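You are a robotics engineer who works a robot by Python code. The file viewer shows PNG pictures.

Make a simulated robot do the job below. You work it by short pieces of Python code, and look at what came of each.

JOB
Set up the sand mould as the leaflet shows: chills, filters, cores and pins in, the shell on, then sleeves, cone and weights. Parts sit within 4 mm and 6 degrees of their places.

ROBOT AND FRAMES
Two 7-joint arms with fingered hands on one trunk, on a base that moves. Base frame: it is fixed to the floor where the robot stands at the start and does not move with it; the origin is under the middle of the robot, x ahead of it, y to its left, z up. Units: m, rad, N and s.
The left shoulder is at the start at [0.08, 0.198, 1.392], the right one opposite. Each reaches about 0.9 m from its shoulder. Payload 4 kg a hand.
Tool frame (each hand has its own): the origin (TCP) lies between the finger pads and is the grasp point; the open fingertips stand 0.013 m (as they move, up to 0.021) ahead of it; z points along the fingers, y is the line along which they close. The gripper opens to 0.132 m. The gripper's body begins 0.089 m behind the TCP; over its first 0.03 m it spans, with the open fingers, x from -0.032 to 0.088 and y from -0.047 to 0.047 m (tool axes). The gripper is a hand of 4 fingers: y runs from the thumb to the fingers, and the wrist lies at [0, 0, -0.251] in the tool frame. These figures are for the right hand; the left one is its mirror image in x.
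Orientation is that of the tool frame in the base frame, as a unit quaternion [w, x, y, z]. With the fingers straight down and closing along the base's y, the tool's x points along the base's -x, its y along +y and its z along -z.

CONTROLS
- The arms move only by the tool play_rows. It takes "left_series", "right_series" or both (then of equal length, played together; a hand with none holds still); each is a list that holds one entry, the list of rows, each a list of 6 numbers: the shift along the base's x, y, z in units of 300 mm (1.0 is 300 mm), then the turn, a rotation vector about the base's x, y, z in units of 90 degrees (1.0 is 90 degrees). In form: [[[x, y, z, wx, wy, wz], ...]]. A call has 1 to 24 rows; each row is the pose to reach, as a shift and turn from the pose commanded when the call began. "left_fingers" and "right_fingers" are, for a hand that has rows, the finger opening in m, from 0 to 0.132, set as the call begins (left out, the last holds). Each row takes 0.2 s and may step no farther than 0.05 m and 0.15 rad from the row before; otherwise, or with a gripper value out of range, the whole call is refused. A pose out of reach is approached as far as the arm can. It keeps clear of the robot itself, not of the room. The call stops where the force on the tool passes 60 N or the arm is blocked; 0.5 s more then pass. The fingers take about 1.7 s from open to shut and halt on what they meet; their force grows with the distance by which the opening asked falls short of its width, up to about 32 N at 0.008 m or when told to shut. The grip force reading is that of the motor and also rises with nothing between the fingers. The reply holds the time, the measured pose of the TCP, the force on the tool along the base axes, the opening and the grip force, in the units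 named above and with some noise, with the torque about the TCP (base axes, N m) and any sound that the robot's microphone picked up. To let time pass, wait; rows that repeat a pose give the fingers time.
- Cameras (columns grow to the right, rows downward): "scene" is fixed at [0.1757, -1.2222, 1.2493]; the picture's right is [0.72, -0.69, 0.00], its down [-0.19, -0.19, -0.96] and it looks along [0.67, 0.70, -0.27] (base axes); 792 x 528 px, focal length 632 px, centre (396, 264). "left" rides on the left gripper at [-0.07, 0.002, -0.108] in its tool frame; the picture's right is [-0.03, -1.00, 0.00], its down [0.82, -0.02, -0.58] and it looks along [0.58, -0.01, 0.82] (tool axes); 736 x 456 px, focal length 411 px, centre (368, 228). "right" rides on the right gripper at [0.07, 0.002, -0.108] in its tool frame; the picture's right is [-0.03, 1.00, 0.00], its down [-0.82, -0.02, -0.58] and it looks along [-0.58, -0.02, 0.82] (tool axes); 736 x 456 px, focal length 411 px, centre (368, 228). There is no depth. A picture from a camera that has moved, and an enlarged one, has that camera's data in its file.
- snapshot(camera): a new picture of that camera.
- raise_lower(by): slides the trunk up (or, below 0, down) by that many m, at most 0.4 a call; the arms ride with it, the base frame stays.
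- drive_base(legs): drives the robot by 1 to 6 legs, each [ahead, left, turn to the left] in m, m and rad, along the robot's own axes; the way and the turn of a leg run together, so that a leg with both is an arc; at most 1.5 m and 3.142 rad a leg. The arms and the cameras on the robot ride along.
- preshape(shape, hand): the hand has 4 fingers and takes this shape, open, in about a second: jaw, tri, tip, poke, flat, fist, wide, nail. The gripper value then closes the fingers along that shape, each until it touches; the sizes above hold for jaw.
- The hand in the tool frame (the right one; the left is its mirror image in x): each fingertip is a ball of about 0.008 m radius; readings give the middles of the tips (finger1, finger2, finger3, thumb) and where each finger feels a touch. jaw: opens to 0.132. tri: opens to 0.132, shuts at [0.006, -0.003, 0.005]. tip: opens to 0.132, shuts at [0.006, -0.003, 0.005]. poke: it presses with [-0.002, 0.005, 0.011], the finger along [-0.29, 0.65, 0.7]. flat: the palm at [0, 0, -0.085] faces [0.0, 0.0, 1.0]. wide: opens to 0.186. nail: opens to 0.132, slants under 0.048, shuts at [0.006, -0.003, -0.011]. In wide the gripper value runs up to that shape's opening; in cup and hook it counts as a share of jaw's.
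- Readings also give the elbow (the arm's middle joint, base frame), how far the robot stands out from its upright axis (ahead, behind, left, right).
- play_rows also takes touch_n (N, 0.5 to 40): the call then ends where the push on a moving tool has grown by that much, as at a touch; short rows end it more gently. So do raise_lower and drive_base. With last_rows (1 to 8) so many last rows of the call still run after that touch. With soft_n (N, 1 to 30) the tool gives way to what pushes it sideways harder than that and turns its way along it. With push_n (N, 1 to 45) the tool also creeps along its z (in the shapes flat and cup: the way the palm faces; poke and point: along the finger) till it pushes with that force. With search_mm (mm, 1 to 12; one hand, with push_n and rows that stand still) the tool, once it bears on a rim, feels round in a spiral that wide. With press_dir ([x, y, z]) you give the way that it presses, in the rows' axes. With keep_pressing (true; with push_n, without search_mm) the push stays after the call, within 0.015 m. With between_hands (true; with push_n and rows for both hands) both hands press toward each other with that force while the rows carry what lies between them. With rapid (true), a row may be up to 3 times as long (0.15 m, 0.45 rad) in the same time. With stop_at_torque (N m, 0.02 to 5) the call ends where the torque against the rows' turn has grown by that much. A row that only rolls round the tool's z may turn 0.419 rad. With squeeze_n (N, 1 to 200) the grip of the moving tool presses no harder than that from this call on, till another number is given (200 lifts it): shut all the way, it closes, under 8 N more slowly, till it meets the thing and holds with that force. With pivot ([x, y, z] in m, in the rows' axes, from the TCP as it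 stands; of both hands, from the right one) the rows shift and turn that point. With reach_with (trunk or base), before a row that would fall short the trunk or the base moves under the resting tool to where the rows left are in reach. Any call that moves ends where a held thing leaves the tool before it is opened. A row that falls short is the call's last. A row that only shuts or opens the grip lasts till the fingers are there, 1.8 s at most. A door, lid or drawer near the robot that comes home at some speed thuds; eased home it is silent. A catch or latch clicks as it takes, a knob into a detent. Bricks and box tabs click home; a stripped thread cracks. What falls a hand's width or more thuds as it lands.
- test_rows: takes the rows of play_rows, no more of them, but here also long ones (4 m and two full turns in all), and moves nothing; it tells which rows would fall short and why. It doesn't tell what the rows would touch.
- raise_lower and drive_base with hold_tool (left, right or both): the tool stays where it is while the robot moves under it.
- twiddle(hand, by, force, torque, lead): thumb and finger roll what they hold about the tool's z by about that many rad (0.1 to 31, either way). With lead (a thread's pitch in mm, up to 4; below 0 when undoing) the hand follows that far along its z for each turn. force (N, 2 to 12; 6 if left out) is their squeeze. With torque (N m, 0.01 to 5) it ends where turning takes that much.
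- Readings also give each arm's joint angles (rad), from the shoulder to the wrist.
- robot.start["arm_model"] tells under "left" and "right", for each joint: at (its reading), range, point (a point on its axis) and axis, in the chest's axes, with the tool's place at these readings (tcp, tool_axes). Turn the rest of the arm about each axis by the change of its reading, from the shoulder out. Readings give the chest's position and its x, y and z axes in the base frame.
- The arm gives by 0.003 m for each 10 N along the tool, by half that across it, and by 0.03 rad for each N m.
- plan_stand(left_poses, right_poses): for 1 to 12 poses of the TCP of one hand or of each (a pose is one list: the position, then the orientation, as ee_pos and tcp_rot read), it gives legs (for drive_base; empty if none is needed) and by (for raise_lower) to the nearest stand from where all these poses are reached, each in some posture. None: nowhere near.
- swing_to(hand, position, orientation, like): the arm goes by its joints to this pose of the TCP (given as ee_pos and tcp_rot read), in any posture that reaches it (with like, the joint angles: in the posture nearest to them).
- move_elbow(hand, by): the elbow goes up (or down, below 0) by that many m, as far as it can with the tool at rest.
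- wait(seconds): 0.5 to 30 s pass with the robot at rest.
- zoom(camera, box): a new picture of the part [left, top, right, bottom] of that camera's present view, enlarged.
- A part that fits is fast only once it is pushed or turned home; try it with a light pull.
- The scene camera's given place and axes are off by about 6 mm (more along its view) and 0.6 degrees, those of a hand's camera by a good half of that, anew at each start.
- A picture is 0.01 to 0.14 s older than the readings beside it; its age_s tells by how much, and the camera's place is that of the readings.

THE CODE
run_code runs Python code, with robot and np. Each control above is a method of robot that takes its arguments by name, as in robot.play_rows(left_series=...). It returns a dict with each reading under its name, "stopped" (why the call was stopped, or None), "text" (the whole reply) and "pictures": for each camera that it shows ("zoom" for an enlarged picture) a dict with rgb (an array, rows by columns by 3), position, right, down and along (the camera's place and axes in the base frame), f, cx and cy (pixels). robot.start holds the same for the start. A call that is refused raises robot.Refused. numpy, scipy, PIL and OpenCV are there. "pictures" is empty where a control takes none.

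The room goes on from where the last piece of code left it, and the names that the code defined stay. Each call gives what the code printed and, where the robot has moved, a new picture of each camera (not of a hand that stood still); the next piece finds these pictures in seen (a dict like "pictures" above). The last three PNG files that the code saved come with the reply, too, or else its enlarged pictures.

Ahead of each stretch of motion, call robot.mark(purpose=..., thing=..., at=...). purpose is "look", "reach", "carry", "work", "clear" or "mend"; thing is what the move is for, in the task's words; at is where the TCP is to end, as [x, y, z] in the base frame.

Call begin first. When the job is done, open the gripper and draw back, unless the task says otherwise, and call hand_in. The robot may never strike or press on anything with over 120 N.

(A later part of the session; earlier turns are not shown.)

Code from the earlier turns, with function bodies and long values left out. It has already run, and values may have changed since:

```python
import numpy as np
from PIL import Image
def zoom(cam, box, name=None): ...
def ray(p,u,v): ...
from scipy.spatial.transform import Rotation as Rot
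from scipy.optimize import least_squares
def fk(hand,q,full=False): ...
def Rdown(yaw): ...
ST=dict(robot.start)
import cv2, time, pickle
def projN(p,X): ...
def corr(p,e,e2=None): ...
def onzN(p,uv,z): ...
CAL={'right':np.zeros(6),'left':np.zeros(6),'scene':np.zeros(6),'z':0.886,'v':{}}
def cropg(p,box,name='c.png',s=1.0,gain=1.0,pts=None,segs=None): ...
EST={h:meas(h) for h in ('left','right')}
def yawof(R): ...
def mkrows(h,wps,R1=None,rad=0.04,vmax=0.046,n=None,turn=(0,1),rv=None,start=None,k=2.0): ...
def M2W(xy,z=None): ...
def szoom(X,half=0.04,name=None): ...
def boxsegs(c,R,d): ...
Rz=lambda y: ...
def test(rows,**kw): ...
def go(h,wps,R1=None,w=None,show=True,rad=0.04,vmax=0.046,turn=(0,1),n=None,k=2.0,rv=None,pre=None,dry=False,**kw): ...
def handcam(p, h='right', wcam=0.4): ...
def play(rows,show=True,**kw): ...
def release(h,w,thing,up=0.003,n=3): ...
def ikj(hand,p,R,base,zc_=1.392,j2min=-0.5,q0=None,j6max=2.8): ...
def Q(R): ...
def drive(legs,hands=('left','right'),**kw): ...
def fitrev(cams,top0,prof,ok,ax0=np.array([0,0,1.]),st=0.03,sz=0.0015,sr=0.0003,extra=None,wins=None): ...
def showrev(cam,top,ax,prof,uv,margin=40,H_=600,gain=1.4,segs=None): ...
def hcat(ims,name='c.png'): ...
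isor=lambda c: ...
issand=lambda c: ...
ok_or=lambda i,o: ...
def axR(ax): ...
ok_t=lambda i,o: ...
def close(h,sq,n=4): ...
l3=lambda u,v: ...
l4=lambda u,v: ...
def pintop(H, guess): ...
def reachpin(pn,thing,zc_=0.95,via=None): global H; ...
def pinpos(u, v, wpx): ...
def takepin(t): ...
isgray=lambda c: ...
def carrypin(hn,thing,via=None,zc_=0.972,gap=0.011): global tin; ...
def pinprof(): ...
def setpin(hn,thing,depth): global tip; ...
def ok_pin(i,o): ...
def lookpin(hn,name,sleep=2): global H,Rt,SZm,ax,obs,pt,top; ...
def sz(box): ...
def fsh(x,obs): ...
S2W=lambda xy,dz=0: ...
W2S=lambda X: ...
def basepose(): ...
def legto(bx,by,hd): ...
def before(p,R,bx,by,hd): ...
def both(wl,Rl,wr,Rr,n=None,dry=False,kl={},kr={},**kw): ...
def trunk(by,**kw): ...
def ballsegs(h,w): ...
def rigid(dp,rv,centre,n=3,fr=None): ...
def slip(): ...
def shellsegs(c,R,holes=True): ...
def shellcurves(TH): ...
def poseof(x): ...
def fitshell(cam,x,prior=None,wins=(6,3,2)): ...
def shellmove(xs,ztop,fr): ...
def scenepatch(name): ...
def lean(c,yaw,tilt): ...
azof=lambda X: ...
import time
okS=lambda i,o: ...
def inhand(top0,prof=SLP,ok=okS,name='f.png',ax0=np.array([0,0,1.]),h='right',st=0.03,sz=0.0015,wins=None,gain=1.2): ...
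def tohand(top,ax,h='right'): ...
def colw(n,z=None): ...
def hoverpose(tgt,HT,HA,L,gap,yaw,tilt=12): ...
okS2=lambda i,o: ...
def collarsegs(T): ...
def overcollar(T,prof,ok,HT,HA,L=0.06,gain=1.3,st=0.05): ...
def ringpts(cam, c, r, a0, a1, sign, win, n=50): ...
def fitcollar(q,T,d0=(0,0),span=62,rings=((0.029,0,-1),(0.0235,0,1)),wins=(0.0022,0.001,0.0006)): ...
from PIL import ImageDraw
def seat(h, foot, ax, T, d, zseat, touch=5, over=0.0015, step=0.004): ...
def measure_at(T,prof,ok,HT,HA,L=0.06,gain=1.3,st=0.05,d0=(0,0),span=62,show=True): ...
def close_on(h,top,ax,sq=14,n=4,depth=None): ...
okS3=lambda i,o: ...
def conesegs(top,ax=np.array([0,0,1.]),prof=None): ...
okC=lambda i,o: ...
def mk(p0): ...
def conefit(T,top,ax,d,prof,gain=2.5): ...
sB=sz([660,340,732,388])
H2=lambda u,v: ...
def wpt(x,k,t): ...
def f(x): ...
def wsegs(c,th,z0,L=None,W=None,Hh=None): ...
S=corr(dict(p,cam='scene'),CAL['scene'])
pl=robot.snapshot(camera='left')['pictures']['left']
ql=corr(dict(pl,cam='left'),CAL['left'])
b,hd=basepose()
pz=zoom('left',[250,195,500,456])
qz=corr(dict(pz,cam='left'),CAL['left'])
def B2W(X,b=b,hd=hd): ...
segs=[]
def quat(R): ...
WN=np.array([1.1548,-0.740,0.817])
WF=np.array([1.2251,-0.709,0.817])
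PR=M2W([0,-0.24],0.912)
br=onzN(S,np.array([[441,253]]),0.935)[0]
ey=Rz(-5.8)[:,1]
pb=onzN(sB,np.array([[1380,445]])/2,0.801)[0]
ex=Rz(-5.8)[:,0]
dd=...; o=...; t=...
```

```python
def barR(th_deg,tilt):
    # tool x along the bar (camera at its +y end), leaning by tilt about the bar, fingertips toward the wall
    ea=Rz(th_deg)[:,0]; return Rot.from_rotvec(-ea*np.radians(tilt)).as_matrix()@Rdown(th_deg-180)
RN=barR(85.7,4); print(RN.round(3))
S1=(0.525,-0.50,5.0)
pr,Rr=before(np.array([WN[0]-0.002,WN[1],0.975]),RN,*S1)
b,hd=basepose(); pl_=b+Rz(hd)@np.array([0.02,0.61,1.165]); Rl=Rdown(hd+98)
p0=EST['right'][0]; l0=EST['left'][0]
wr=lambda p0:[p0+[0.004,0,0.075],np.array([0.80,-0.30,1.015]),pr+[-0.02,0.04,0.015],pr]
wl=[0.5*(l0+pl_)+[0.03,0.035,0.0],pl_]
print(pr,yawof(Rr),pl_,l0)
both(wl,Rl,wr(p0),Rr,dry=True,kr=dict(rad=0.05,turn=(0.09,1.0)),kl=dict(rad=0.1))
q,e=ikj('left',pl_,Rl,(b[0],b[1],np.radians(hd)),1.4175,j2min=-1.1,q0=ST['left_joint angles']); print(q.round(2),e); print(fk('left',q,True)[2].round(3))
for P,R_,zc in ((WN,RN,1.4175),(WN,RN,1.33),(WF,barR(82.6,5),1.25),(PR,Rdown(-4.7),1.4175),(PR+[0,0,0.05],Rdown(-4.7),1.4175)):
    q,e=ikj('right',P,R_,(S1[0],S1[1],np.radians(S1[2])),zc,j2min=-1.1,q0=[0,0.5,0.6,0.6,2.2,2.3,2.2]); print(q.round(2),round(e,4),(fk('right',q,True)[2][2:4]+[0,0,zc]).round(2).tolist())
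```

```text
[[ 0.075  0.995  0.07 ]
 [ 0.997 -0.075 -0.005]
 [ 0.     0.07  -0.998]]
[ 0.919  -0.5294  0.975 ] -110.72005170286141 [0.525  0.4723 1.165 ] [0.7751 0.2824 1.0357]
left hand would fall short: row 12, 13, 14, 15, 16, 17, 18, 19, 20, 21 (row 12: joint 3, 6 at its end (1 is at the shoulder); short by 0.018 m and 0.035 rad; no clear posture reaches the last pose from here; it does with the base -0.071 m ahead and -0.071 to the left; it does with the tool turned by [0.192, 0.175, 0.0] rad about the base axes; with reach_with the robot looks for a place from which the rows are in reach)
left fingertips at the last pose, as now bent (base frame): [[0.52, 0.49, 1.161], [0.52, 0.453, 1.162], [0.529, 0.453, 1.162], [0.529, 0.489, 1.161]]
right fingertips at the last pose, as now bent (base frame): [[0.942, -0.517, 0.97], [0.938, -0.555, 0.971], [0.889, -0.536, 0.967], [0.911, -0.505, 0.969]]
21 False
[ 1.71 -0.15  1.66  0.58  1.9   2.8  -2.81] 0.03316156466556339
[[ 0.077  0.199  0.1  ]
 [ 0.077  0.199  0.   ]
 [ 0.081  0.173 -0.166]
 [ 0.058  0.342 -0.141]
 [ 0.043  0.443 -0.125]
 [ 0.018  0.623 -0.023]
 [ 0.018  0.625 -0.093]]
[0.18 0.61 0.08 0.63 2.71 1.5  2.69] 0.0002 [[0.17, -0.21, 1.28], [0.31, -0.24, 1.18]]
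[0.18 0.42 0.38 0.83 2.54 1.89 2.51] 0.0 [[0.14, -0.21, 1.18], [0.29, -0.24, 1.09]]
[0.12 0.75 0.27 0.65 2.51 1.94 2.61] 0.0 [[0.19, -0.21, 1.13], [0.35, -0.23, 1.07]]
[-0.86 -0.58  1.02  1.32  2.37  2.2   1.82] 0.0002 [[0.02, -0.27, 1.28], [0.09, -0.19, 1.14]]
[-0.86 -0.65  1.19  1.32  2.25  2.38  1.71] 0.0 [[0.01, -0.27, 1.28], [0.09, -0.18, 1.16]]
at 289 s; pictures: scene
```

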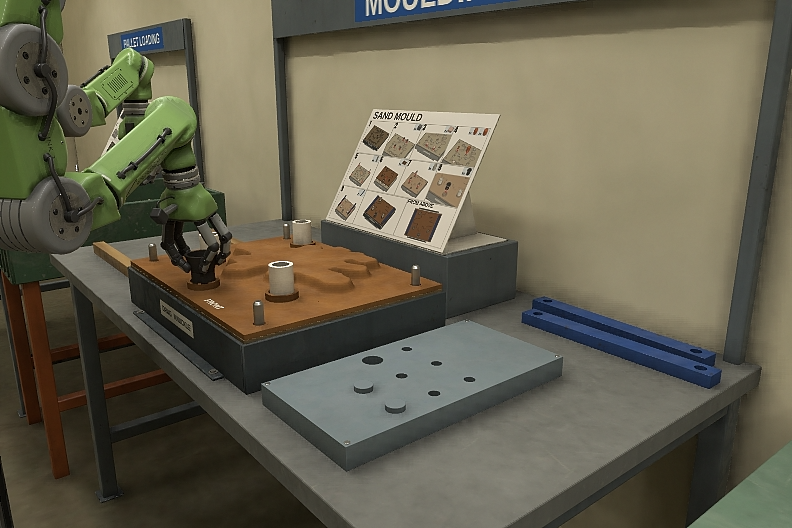

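```python
azl=np.radians(100); pl_=b+Rz(hd)@np.array([0.077+0.40*np.cos(azl),0.199+0.40*np.sin(azl),1.07]); Rl=Rdown(hd+100)
sh=b+Rz(hd)@np.array([0.077,0.199,0]); am=np.radians(hd+75)
wl=[np.r_[sh[:2]+0.42*np.array([np.cos(am),np.sin(am)]),1.055],pl_]
both(wl,Rl,wr(p0),Rr,dry=True,kr=dict(rad=0.05,turn=(0.09,1.0)),kl=dict(rad=0.15))
q,e=ikj('left',pl_,Rl,(b[0],b[1],np.radians(hd)),1.4175,j2min=-1.1,q0=ST['left_joint angles']); print(q.round(2),e)
P=fk('left',q,True); print((np.vstack([P[2],P[0]])@Rz(S1[2]).T+[S1[0],S1[1],1.24]).round(3))
```

```text
21 True
[ 1.75 -0.38  1.56  0.8   2.05  2.63 -2.66] 4.380167634514443e-06
[[ 0.585 -0.295  1.34 ]
 [ 0.585 -0.295  1.24 ]
 [ 0.601 -0.355  1.084]
 [ 0.557 -0.192  1.054]
 [ 0.53  -0.092  1.06 ]
 [ 0.481  0.091  1.144]
 [ 0.481  0.091  1.074]
 [ 0.481  0.091  0.893]]
at 289 s; pictures: scene
```

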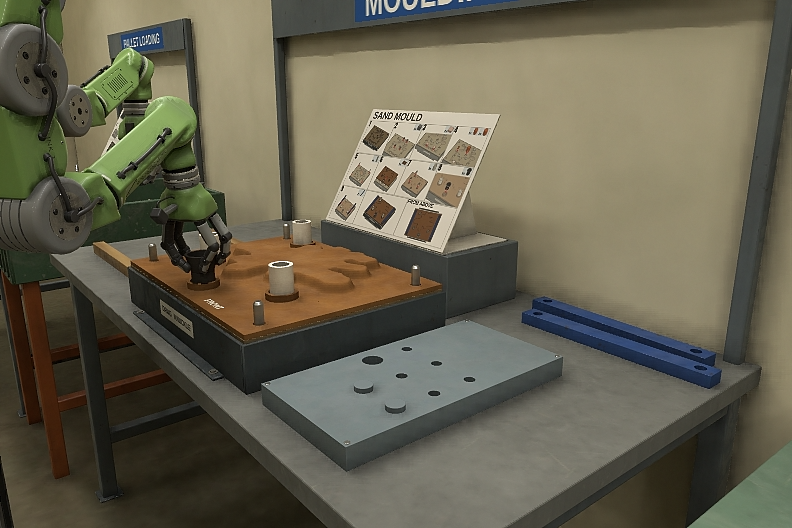

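```python
r=release('right',0.076,'cone',up=0.002,n=3)
print(r['right_gripper_width'])
robot.mark(purpose='reach',thing='first weight',at=[float(v) for v in WN])
r=both(wl,Rl,wr(EST['right'][0]),Rr,kr=dict(rad=0.05,turn=(0.09,1.0)),kl=dict(rad=0.15),left_fingers=0.08)
print(r['stands out'],r['chest position'],r['right_joint angles'],r['left_joint angles'],legto(*S1))
```

```text
0.0751
t 295.7 stopped: None
left [0.5094 0.4576 1.0703] est [0.5094 0.4579 1.0701] yaw 88.2 zax [ 0.003 -0.    -1.   ] F [-0.5, -0.1, -0.3]  T [0.01, -0.02, -0.01] w 0.0783 gf 0.0
right [ 0.9193 -0.5298  0.9752] est [ 0.9191 -0.5295  0.9751] yaw -110.7 zax [ 0.06  -0.024 -0.998] F [0.2, 0.1, -0.8]  T [0.01, 0.02, 0.02] w 0.0752 gf 0.1
[0.678, 0.275, 0.687, 0.348] [0.3861, -0.1205, 1.4195] [0.182, 0.565, 0.051, 1.283, 2.29, 2.316, 2.272] [1.756, -0.374, 1.541, 0.82, 2.054, 2.632, -2.677] [0.1604812461488218, -0.3723997640464928, 0.28658396556263316]
at 296 s; pictures: scene, right, left
```

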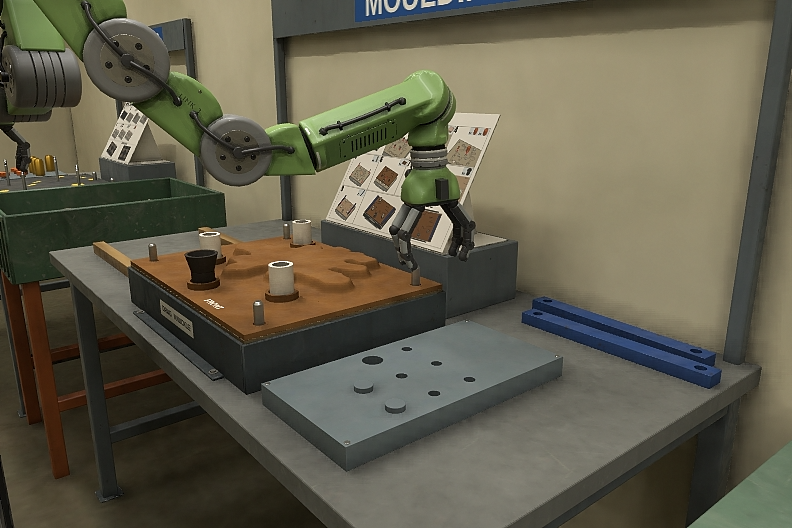

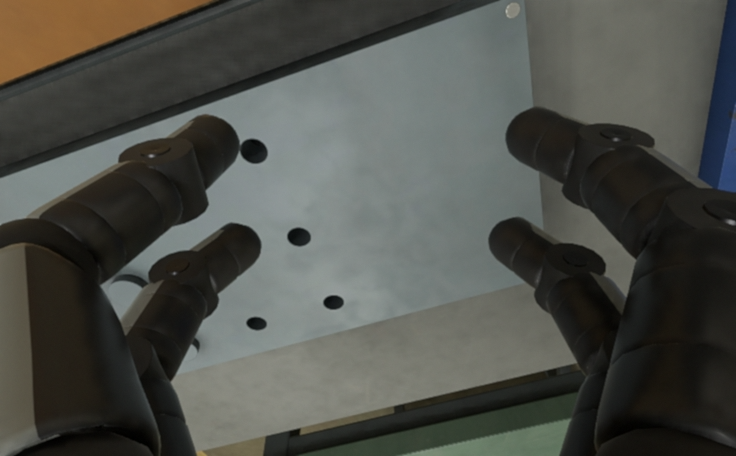

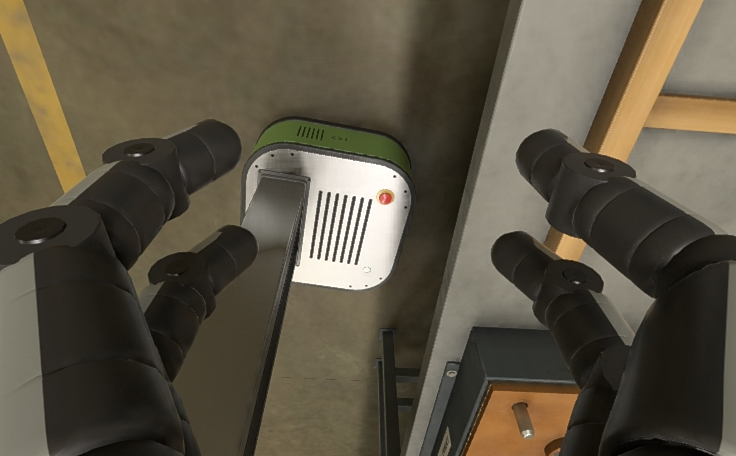

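```python
pl=robot.snapshot(camera='left')['pictures']['left']; ql2=corr(dict(pl,cam='left'),CAL['left']); b,hd=basepose()
pz=zoom('left',[200,100,500,456]); qz=corr(dict(pz,cam='left'),CAL['left'])
def B2W(X): return b+Rz(hd)@np.array(X)
segs=[[B2W([x,y,z]) for z in np.linspace(0.27,1.1,10)] for x in (-0.06,) for y in (-0.122,0.122)]
for z in (0.27,):
    segs.append([B2W([x,y,z]) for x,y in ((0.22,0.22),(0.22,-0.22),(-0.22,-0.22),(-0.22,0.22),(0.22,0.22))])
segs.append([np.array([0.499,-0.765,0.801]),np.array([0.647,0.698,0.801])][:1]+[np.array([0.6,0.233,0.801])])
cropg(qz,[0,0,qz['rgb'].shape[1],qz['rgb'].shape[0]],'a.png',2.5,1.6,segs=segs)
print('leg',onzN(ql2,np.array([[387,331],[380,361]]),0.0))
for u,v in ((308,185),(288,290),(256,450)):
    o,dd=ray(ql2,u,v); o=Rz(-hd)@(o-b); dd=Rz(-hd)@dd
    for y in (0.122,-0.122): t=(y-o[1])/dd[1]; print(u,v,(o+t*dd).round(3))
```

```text
leg [[ 0.5813 -0.8428  0.    ]
 [ 0.5536 -1.0456  0.    ]]
308 185 [-0.06   0.122  0.255]
308 185 [-0.083 -0.122 -0.165]
288 290 [-0.051  0.122  0.637]
288 290 [-0.07  -0.122  0.391]
256 450 [-0.046  0.122  0.919]
256 450 [-0.063 -0.122  0.802]
at 296 s; pictures: a.png
```

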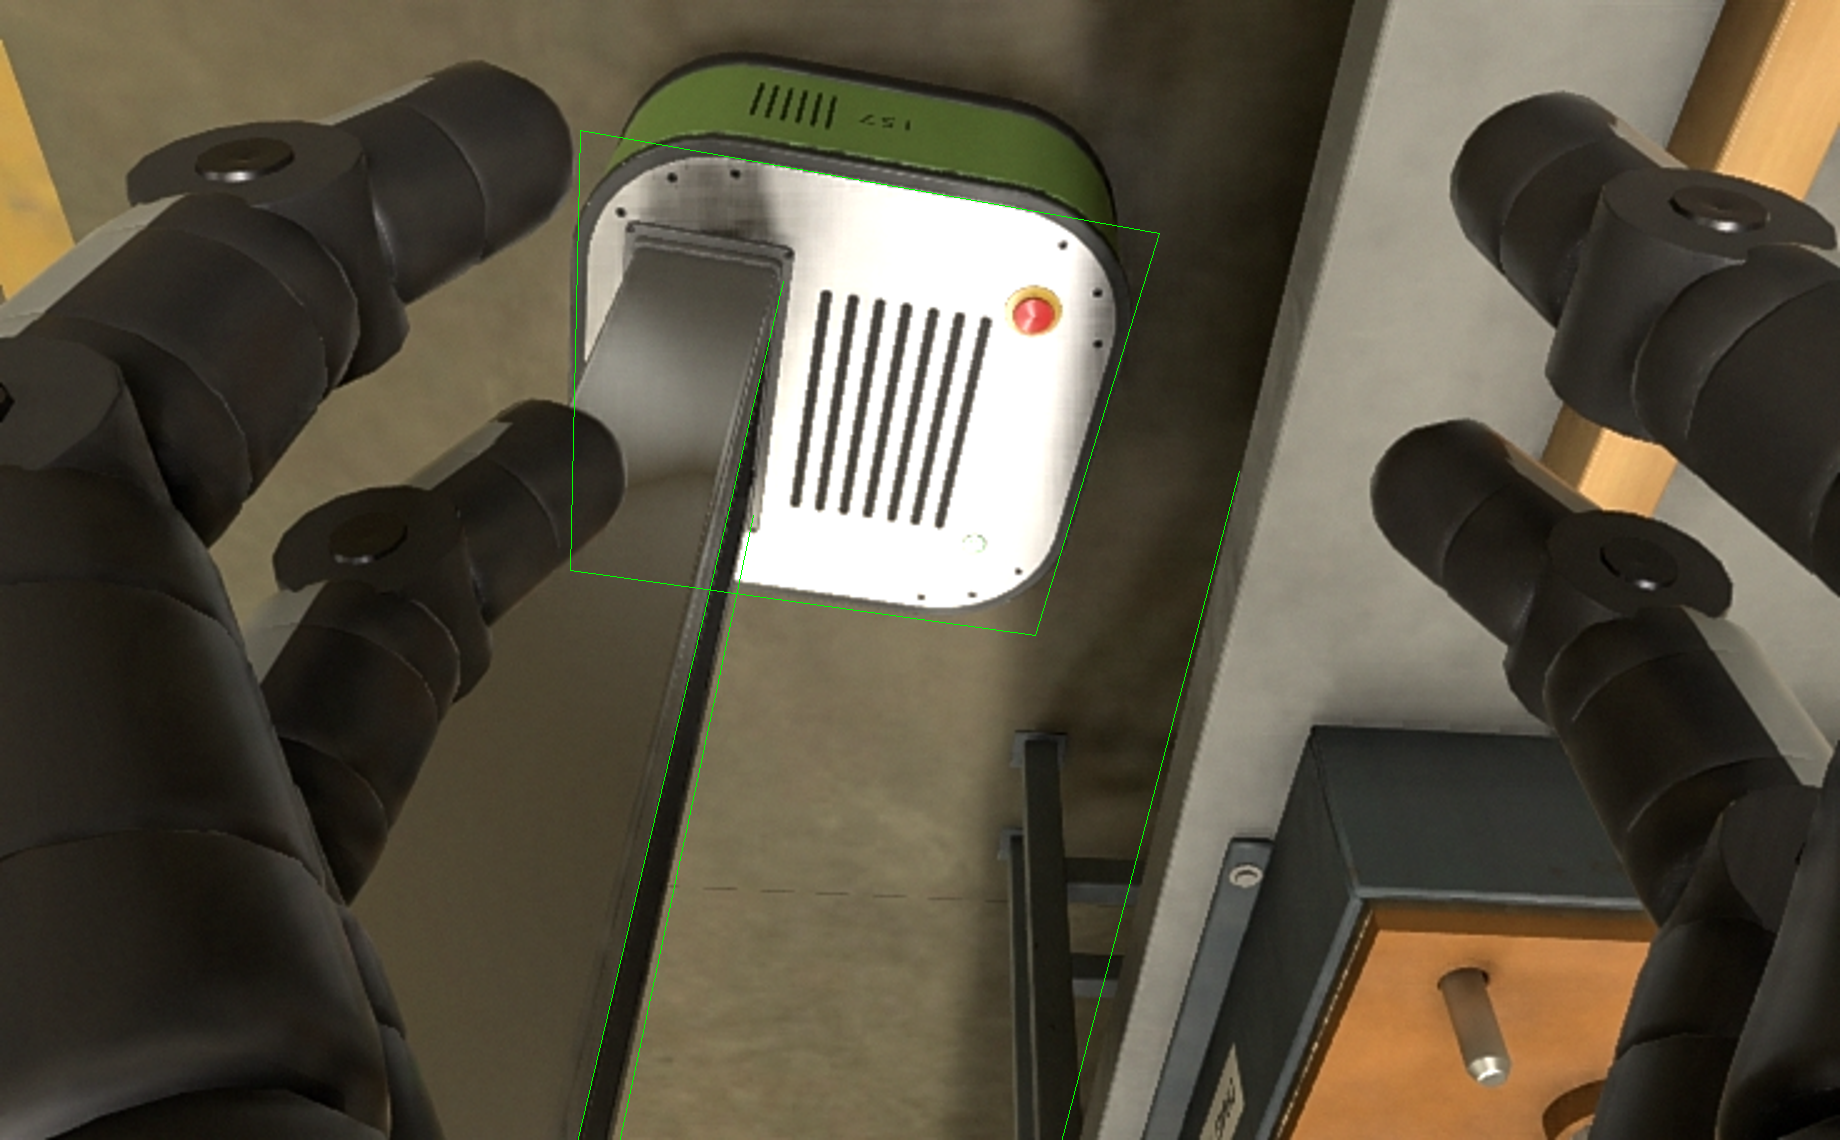

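```python
r=drive([legto(*S1)])
time.sleep(1.5)
b,hd=basepose(); SHO=(b+Rz(hd)@np.array([0.077,-0.196,0]))[:2]; print(SHO,[np.linalg.norm(X[:2]-SHO).round(3) for X in (WN,WF,PR)])
```

```text
t 298.8 stopped: None
left [0.4759 0.0871 1.0719] est [0.4759 0.0871 1.0719] yaw 105.5 zax [-0.     0.003 -1.   ] F [0.2, -0.4, 0.1]  T [0.01, -0.01, 0.03] w 0.0783 gf 0.1
right [ 1.162  -0.7311  0.9738] est [ 1.162  -0.7311  0.9738] yaw -93.2 zax [ 0.064 -0.003 -0.998] F [-0.6, 0.3, 0.1]  T [-0.02, 0.02, 0.02] w 0.0752 gf 0.1
[0.5299, -0.5037, 0.111] [0.5315, -0.5027, 1.4204]
[ 0.6285 -0.6896] [np.float64(0.529), np.float64(0.597), np.float64(0.314)]
at 299 s; pictures: scene, right, left
```

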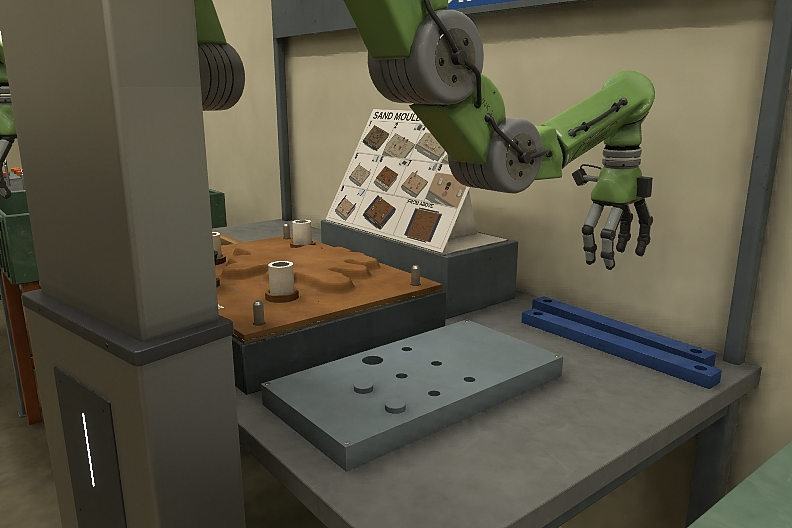

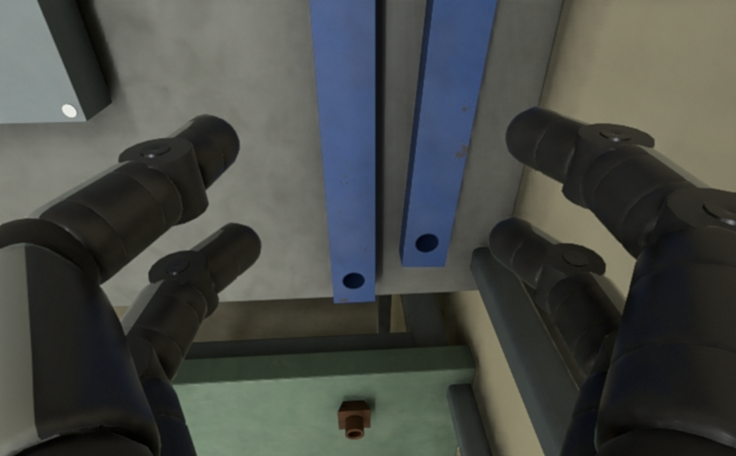

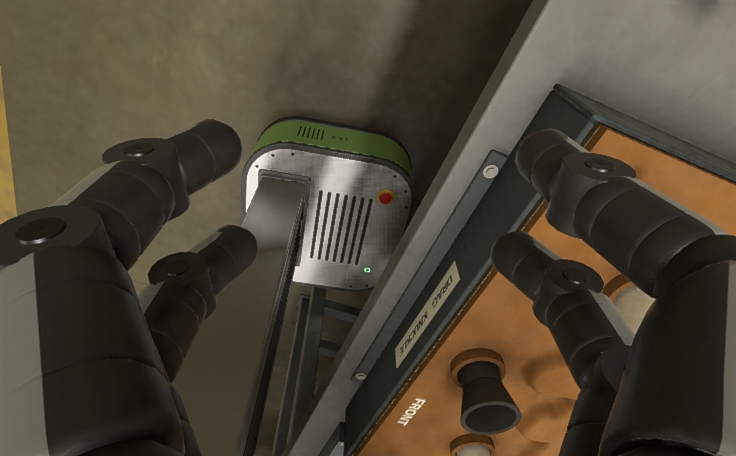

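```python
BL,BW,BH=0.37,0.036,0.022; HR=0.0095
def blue(c): return (c[...,2]-c[...,0])/(c.sum(-1)+25)
def barcurves(c,R,cam):
    # silhouette edges (local coords) and the two holes' top rims
    o=R.T@(cam['position']-c); hs=np.array([BL,BW,BH])/2; vis=lambda k,s: s*o[k]>hs[k]; out=[]
    for k in range(3):
        i,j=[m for m in range(3) if m!=k]
        for si in (1,-1):
            for sj in (1,-1):
                if vis(i,si)!=vis(j,sj):
                    n=90 if k==0 else 9; t=np.linspace(-1,1,n+2)[1:-1]; P=np.zeros((n,3)); P[:,k]=t*hs[k]; P[:,i]=si*hs[i]; P[:,j]=sj*hs[j]
                    Tn=np.zeros((n,3)); Tn[:,k]=1; N=np.zeros((n,3)); N[:,i]=si; N[:,j]=sj; out.append((P,Tn,N,'e'))
    a=np.linspace(0,2*np.pi,20,endpoint=False)
    for sg in (1,-1):
        N=np.c_[np.cos(a),np.sin(a),0*a]; out.append((N*HR+[0.16*sg,0,hs[2]],np.c_[-np.sin(a),np.cos(a),0*a],N,'h'))
    return out
def barobs(c,R,cam,wm,holes=True):
    img=cv2.GaussianBlur(cam['rgb'].astype(np.float32),(0,0),0.7); Hh,Ww=img.shape[:2]; res=[]
    for P,Tn,N,kind in barcurves(c,R,cam):
        if kind=='h' and not holes: continue
        X=P@R.T+c; dep=(X-cam['position'])@cam['along']
        for i in np.where(dep>0.04)[0]:
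            uv=projN(cam,X[i]); sc=cam['f']/dep[i]; win=max(1.5,wm*sc)
            if not(win+6<uv[0]<Ww-win-6 and win+6<uv[1]<Hh-win-6): continue
            tt=projN(cam,X[i]+R@Tn[i]*1e-3)-uv
            if np.linalg.norm(tt)<1e-4*sc: continue
            n=np.array([tt[1],-tt[0]])/np.linalg.norm(tt); n*=np.sign(n@(projN(cam,X[i]+R@N[i]*1e-3)-uv))
            t=np.arange(-np.ceil(win)-4,np.ceil(win)+4.01,0.5); G=(uv+t[:,None]*n-0.5).astype(np.float32)[None]
            pr=cv2.remap(img,G[...,0],G[...,1],cv2.INTER_LINEAR)[0]; bl=blue(pr)
            g=(pr[:,2]-pr[:,0]) if kind=='e' else -pr.sum(1)/3
            dd=g[:-2]-g[2:]; best=None
            for k in range(7,len(t)-9):
                if dd[k]>=dd[k-1] and dd[k]>dd[k+1] and dd[k]>2.5 and (best is None or dd[k]>dd[best]):
                    bi,bo=bl[k-5:k-2].mean(),bl[k+6:k+9].mean()
                    if (kind=='e' and bi>0.09 and bo<0.045) or (kind=='h' and bo>0.09 and bi>0.07): best=k
            if best is not None:
                den=dd[best-1]-2*dd[best]+dd[best+1]; sub=0.25*(dd[best-1]-dd[best+1])/den if den<0 else 0
                res.append((P[i],n,uv+(t[best+1]+sub)*n,sc))
    return res
def fitbar(cams,c0,R0,sig=(0.01,0.01,0.003,0.05,0.02,0.05),wins=(0.006,0.002,0.001),holes=True,quiet=False):
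    un=lambda x:(c0+x[:3],R0@Rot.from_rotvec(x[3:]).as_matrix()); x=np.zeros(6)
    for it,wm in enumerate(wins):
        obs=[[np.array(v) for v in zip(*barobs(*un(x),cam,wm,holes))] for cam in cams]
        def f(x):
            c,R=un(x); out=[]
            for cam,o in zip(cams,obs):
                if not o: continue
                P,n,uv,sc=o; out.append(((projN(cam,P@R.T+c)-uv)*n).sum(1)/np.maximum(0.3,0.0002*sc)*min(1,(40/len(P))**0.5))
            return np.concatenate(out+[x/np.array(sig)])
        x=least_squares(f,x,x_scale=0.001,loss='cauchy' if it else 'soft_l1').x
    c,R=un(x)
    if not quiet: print('bar',c,'dir %.2f'%np.degrees(np.arctan2(R[1,0],R[0,0])),'pitch %.2f roll %.2f'%(np.degrees(np.arcsin(R[2,0])),np.degrees(np.arcsin(R[2,1]))),'n',[len(o[0]) if o else 0 for o in obs],'res',np.median(np.abs(f(x))).round(2))
    return c,R,obs
def barsegs(c,R,cam):
    S=[]
    for a_,b_ in boxsegs(c,R,(BL,BW,BH)):
        P=np.linspace(a_,b_,30); P=P[(P-cam['position'])@cam['along']>0.03]
        if len(P)>1: S.append(P)
    a=np.linspace(0,2*np.pi,25)
    for sg in (1,-1):
        P=(np.c_[np.cos(a),np.sin(a),0*a]*HR+[0.16*sg,0,BH/2])@R.T+c
        if ((P-cam['position'])@cam['along']).min()>0.03: S.append(P)
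    return S
def showbar(cam,bars,obs=None,box=None,s=2,gain=1.4,segs=()):
    box=box or [0,0,cam['rgb'].shape[1],cam['rgb'].shape[0]]
    im=cropg(cam,box,None,s,gain,segs=sum([barsegs(c,R,cam) for c,R in bars],[])+list(segs)); d=ImageDraw.Draw(im)
    for o in obs or []:
        if o:
            for u,v in (o[2]-box[:2])*s: d.ellipse([u-1.5,v-1.5,u+1.5,v+1.5],fill=(255,0,255))
    return np.array(im)
def rcam(w=0.4,n=3):
    ps=[robot.snapshot(camera='right')['pictures']['right'] for i in range(n)]; q=handcam(ps[-1],'right',w)
    q['rgb']=np.mean([p['rgb'].astype(np.float32) for p in ps],0).round().astype(np.uint8); return q
q=rcam()
cN,RN_,oN=fitbar([q],np.array([1.1548,-0.741,0.812]),Rz(85.7),sig=(0.01,0.01,0.003,0.002,0.002,0.03))
cF,RF_,oF=fitbar([q],np.array([1.2251,-0.710,0.812]),Rz(82.6),sig=(0.01,0.01,0.003,0.002,0.002,0.03))
Image.fromarray(showbar(q,[(cN,RN_),(cF,RF_)],oN+oF,[250,0,600,330],3)).save('f.png')
print('table back edge',onzN(q,np.array([[560,8],[524,165]]),0.801))
```

```text
bar [ 1.1549 -0.7388  0.813 ] dir 85.78 pitch 0.02 roll 0.00 n [133] res 0.21
bar [ 1.2256 -0.712   0.8086] dir 82.80 pitch 0.56 roll -0.00 n [130] res 0.18
table back edge [[ 1.2907 -0.7117  0.801 ]
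 [ 1.2829 -0.818   0.801 ]]
at 299 s; pictures: f.png
```

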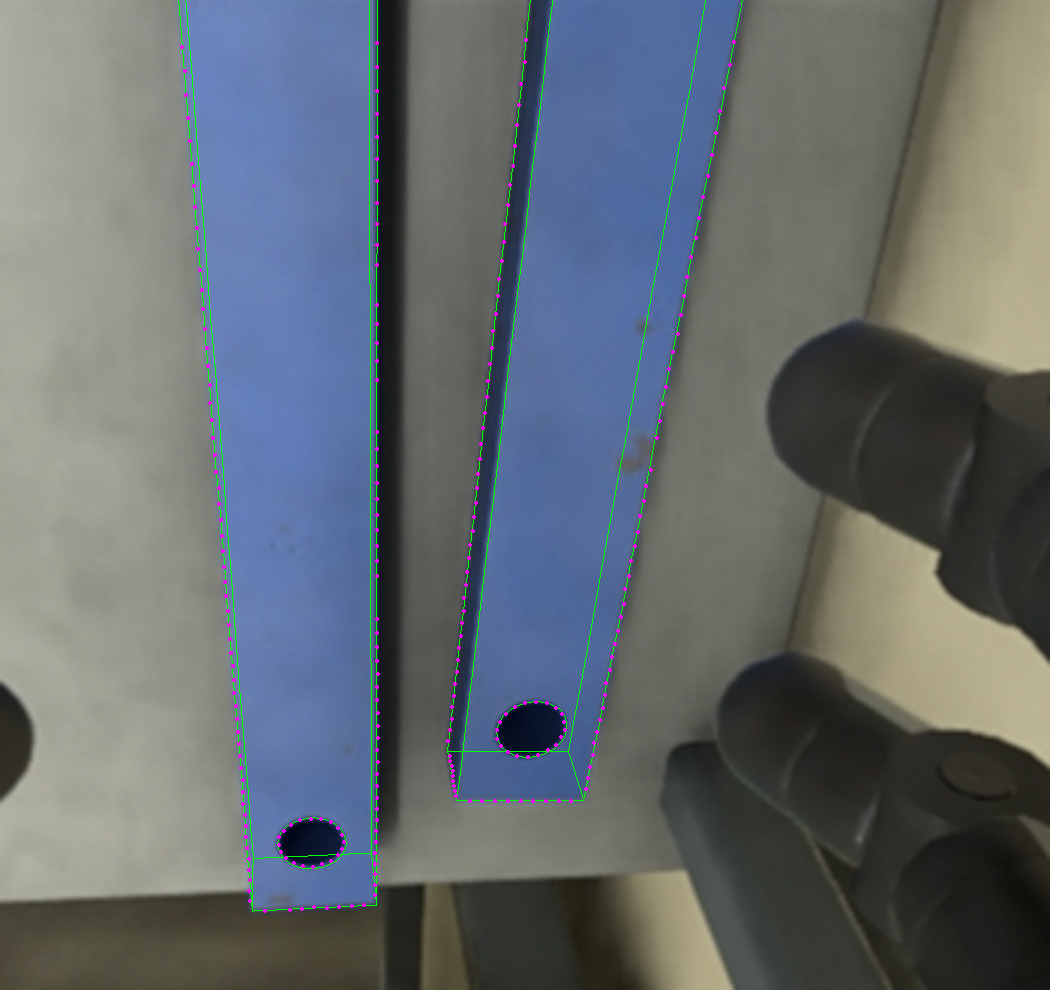

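```python
RN=barR(85.75,4)
def bargrasp(c,R,ztip=0.8132): return np.array([c[0],c[1],ztip])-R@np.array([0,0,0.005])
g=bargrasp([1.1545,-0.7395],RN); print(g)
print(test({'right':mkrows('right',[g+[0,0,0.03],g],RN)}))
hv=g+[0,0,0.028]
robot.mark(purpose='reach',thing='first weight',at=g.tolist())
r=go('right',[hv+[0.001,-0.001,0.04],hv],RN,w=0.044,turn=(0,0.7),rad=0.04,n=7)
time.sleep(1.5); print(r['right_fingertips'],r['chest position'],r['right_joint angles'])
q=rcam()
c,R_,o=fitbar([q],cN,RN_,sig=(0.01,0.01,0.003,0.002,0.01,0.03))
pe,Re=EST['right']; print('in tool',Re.T@(c-pe))
Image.fromarray(showbar(q,[(c,R_)],o,[150,0,600,456],2.4)).save('f.png')
```

```text
[ 1.1542 -0.7395  0.8182]
True
t 300.4 stopped: None
right [ 1.154  -0.7399  0.8484] est [ 1.1541 -0.7396  0.8469] yaw -94.1 zax [ 0.07  -0.005 -0.997] F [1.1, -0.7, -1.4]  T [0.0, 0.0, -0.02] w 0.0423 gf 0.1
[[0.0186, 0.0301, 0.0048], [-0.018, 0.0305, 0.005], [-0.0181, -0.0289, 0.0049], [0.0185, -0.03, 0.0067]] [0.5302, -0.5014, 1.4219] [0.201, 0.611, -0.129, 1.038, 2.606, 1.742, 2.583]
bar [ 1.1558 -0.7401  0.8098] dir 85.62 pitch 0.07 roll 0.01 n [128] res 0.16
in tool [-0.0003 -0.0009  0.0371]
at 300 s; pictures: scene, right, f.png
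```

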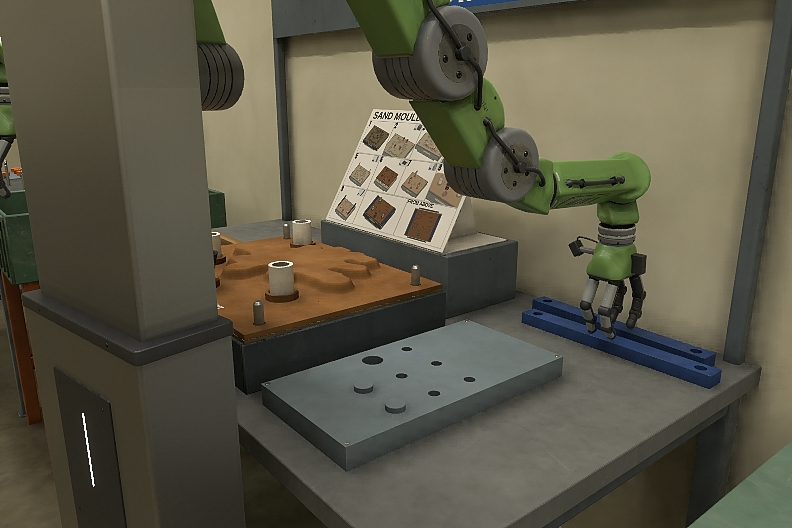

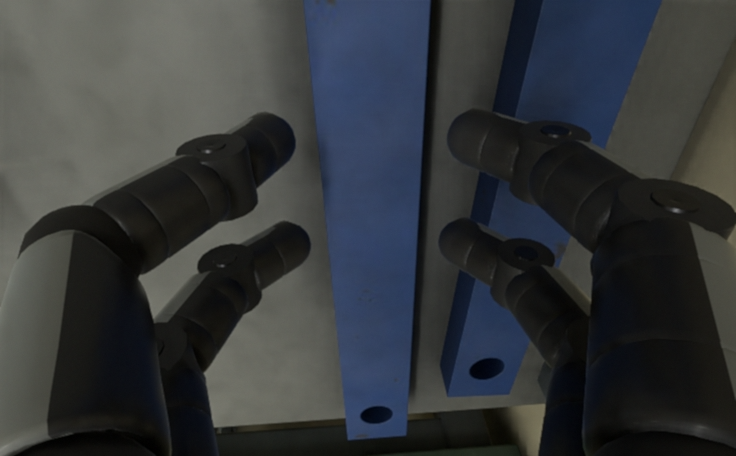

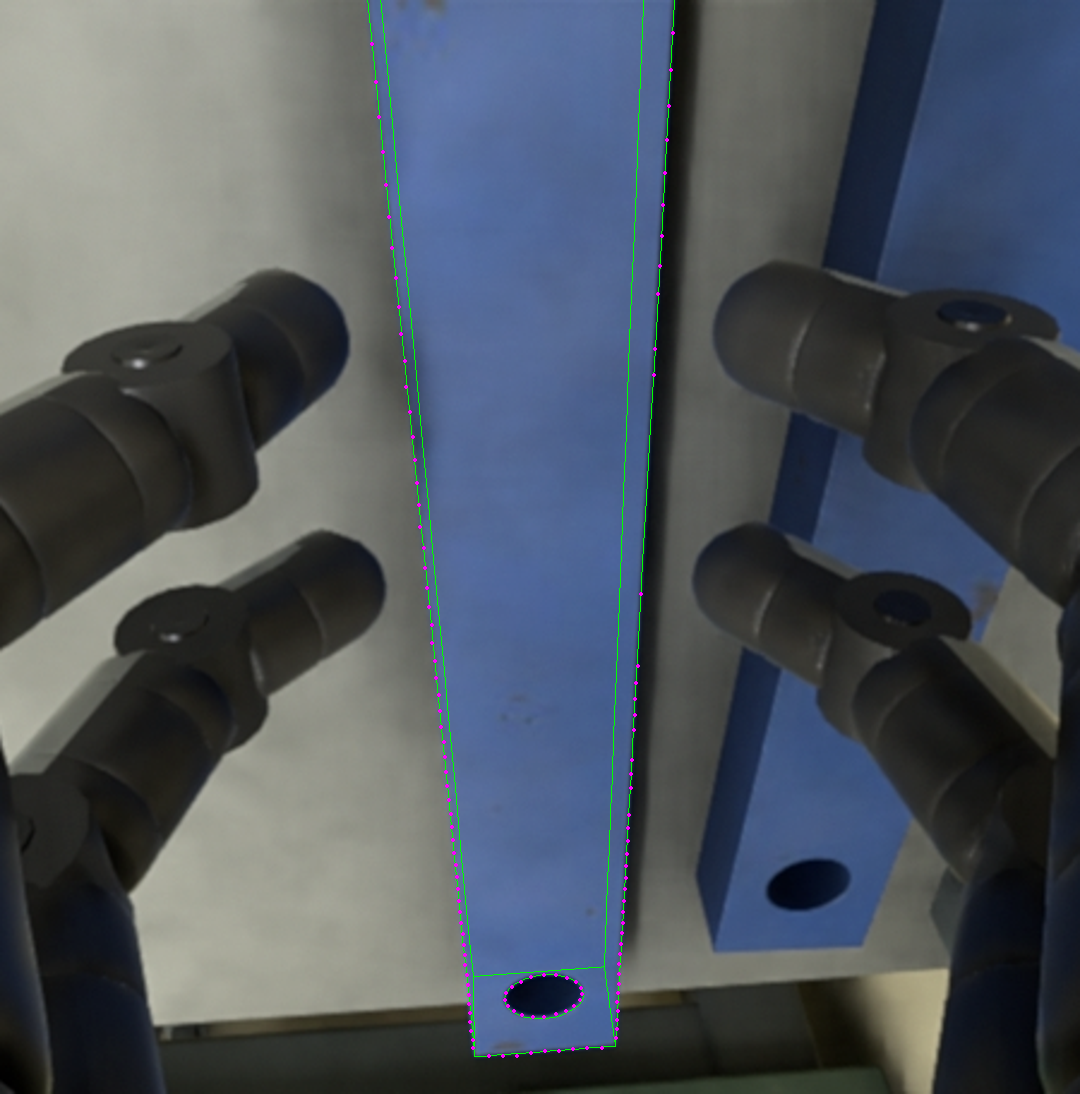

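```python
tg=np.array([c[0]-0.0005,c[1],c[2]+0.0016])-Re@np.array([0,0,0.005]); dlt=tg-pe; print(dlt)
rows=np.array([np.r_[dlt[0]/0.3,dlt[1]/0.3,dlt[2]*f_/0.3,0,0,0] for f_ in (0.25,0.5,0.75,0.92,1.0)])
r=play({'right':rows},touch_n=6)
q=rcam()
c,R_,o=fitbar([q],c,R_,sig=(0.01,0.01,0.003,0.002,0.01,0.03))
pe,Re=EST['right']; print('in tool',Re.T@(c-pe))
s=szoom(c+[0,0,0.01],0.06)
a=showbar(q,[(c,R_)],o,[150,0,600,456],1.6); b_=showbar(s,[(np.array([1.1548,-0.741,0.812]),Rz(85.7))],None,None,1.4,1.6)
H=min(a.shape[0],b_.shape[0]); Image.fromarray(np.hstack([a[:H],b_[:H]])).save('f.png')
```

```text
[ 0.0008 -0.0004 -0.0305]
t 302.1 stopped: None
right [ 1.1544 -0.7386  0.8176] est [ 1.1548 -0.7396  0.8167] yaw -94.0 zax [ 0.072 -0.007 -0.997] F [0.0, -0.3, 1.7]  T [-0.01, 0.06, 0.06] w 0.0423 gf 0.1
 touch [None, None, None, [0.0136, -0.0333, 0.0138]]
bar [ 1.1554 -0.7401  0.8109] dir 85.77 pitch 0.17 roll 0.01 n [76] res 0.11
in tool [-0.0004  0.0002  0.0058]
at 302 s; pictures: scene, right, f.png
```

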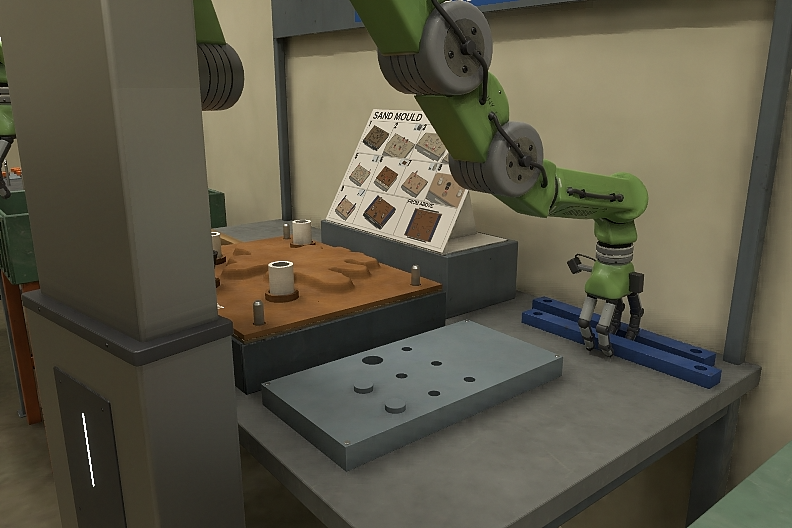

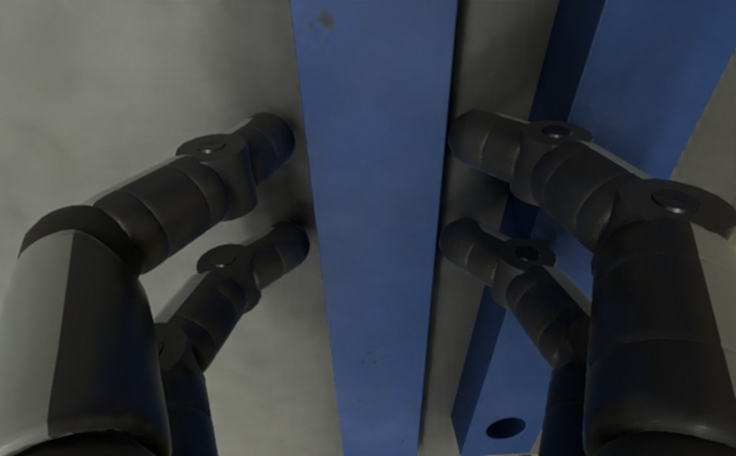

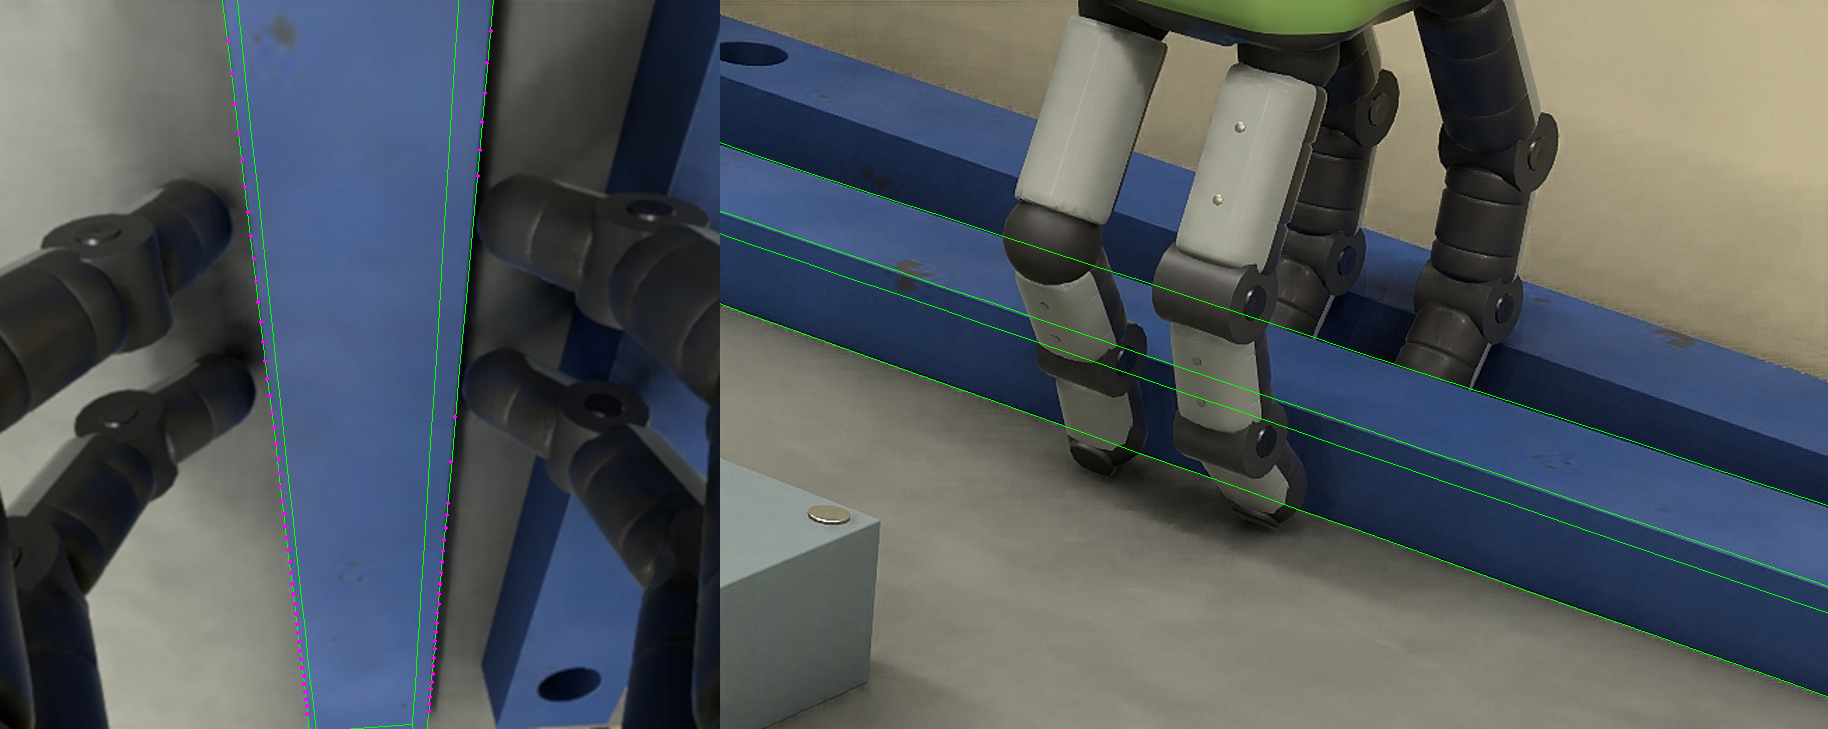

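```python
r=play({'right':np.array([[0,0,0.0007/0.3,0,0,0]]*4)},right_fingers=0.0,squeeze_n=200)
print(r['right_fingertips'])
if r['right_finger_force']<28:
    r=play({'right':np.zeros((2,6))},right_fingers=0.0); print(r['right_fingertips'])
```

```text
t 303.4 stopped: None
right [ 1.1544 -0.7384  0.8146] est [ 1.1546 -0.7393  0.8166] yaw -94.0 zax [ 0.068 -0.005 -0.998] F [0.0, 1.1, 0.6] [-1.32, 1.07, 0.11] T [-0.01, 0.07, 0.11] w 0.0307 gf 31.6
 touch [[0.0179, 0.0194, 0.0039], [-0.018, 0.0191, 0.0037], [-0.0173, -0.0177, 0.0047], [0.0194, -0.0166, 0.0052]]
[[0.0183, 0.0229, 0.0054], [-0.0175, 0.0227, 0.0053], [-0.0181, -0.0208, 0.0043], [0.0173, -0.0215, 0.0047]]
at 303 s; pictures: scene, right
```

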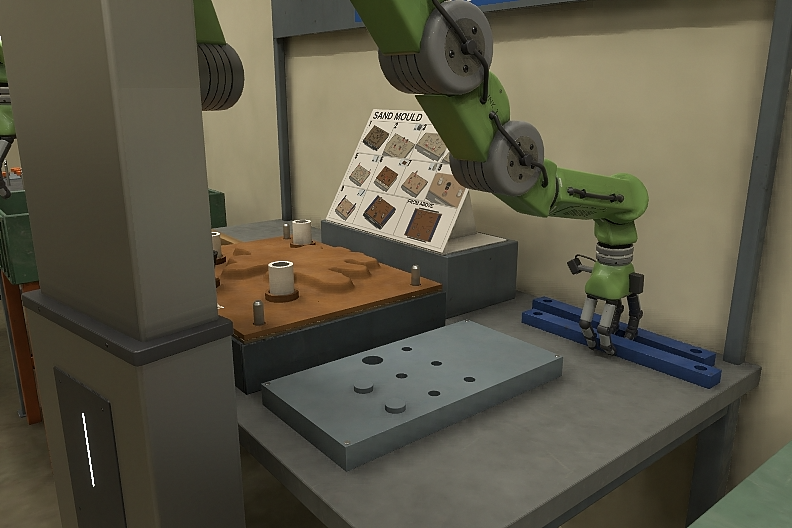

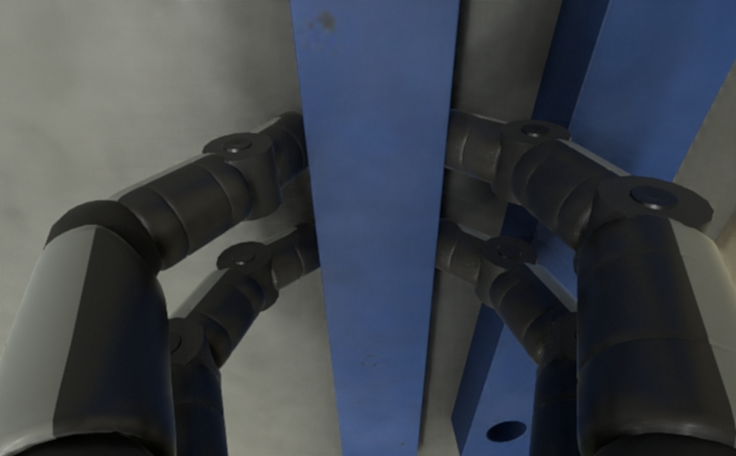

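```python
robot.mark(purpose='carry',thing='first weight',at=[float(v) for v in PR])
r=play({'right':np.array([[-0.05*z/0.3,0,z/0.3,0,0,0] for z in (0.003,0.008,0.015,0.022)])})
print(r['right_fingertips'],r['chest position'])
q=rcam(); s=sz([505,280,745,400])
pe,Re=EST['right']
c,R_,o=fitbar([q,s],pe+Re@np.array([0,0,0.005]),Rz(85.75),sig=(0.01,0.01,0.005,0.05,0.05,0.03))
print('in tool',Re.T@(c-pe),np.degrees(Rot.from_matrix(Re.T@R_@Rot.from_euler('x',180,degrees=True).as_matrix()).as_rotvec()))
a=showbar(q,[(c,R_)],o[:1],[150,0,600,456],1.6); b_=showbar(s,[(c,R_)],o[1:],None,1.4,1.6)
H=min(a.shape[0],b_.shape[0]); Image.fromarray(np.hstack([a[:H],b_[:H]])).save('f.png')
```

```text
t 304.7 stopped: None
right [ 1.1546 -0.7398  0.8391] est [ 1.1539 -0.7394  0.8387] yaw -94.1 zax [ 0.069 -0.004 -0.998] F [0.8, 0.4, -19.7]  T [0.02, 0.02, -0.02] w 0.0306 gf 32.3
 touch [[0.0182, 0.0191, 0.0044], [-0.0182, 0.0183, 0.0044], [-0.018, -0.0176, 0.0058], [0.019, -0.0177, 0.0058]]
[[0.0183, 0.0229, 0.0054], [-0.0175, 0.0227, 0.0053], [-0.0179, -0.022, 0.0045], [0.0173, -0.0215, 0.0047]] [0.5329, -0.5018, 1.4203]
bar [ 1.155  -0.7421  0.8345] dir 85.33 pitch 0.46 roll 0.99 n [76, 167] res 0.31
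in tool [-0.0026  0.0011  0.0043] [4.9668 0.4321 0.5977]
at 305 s; pictures: scene, right, f.png
```

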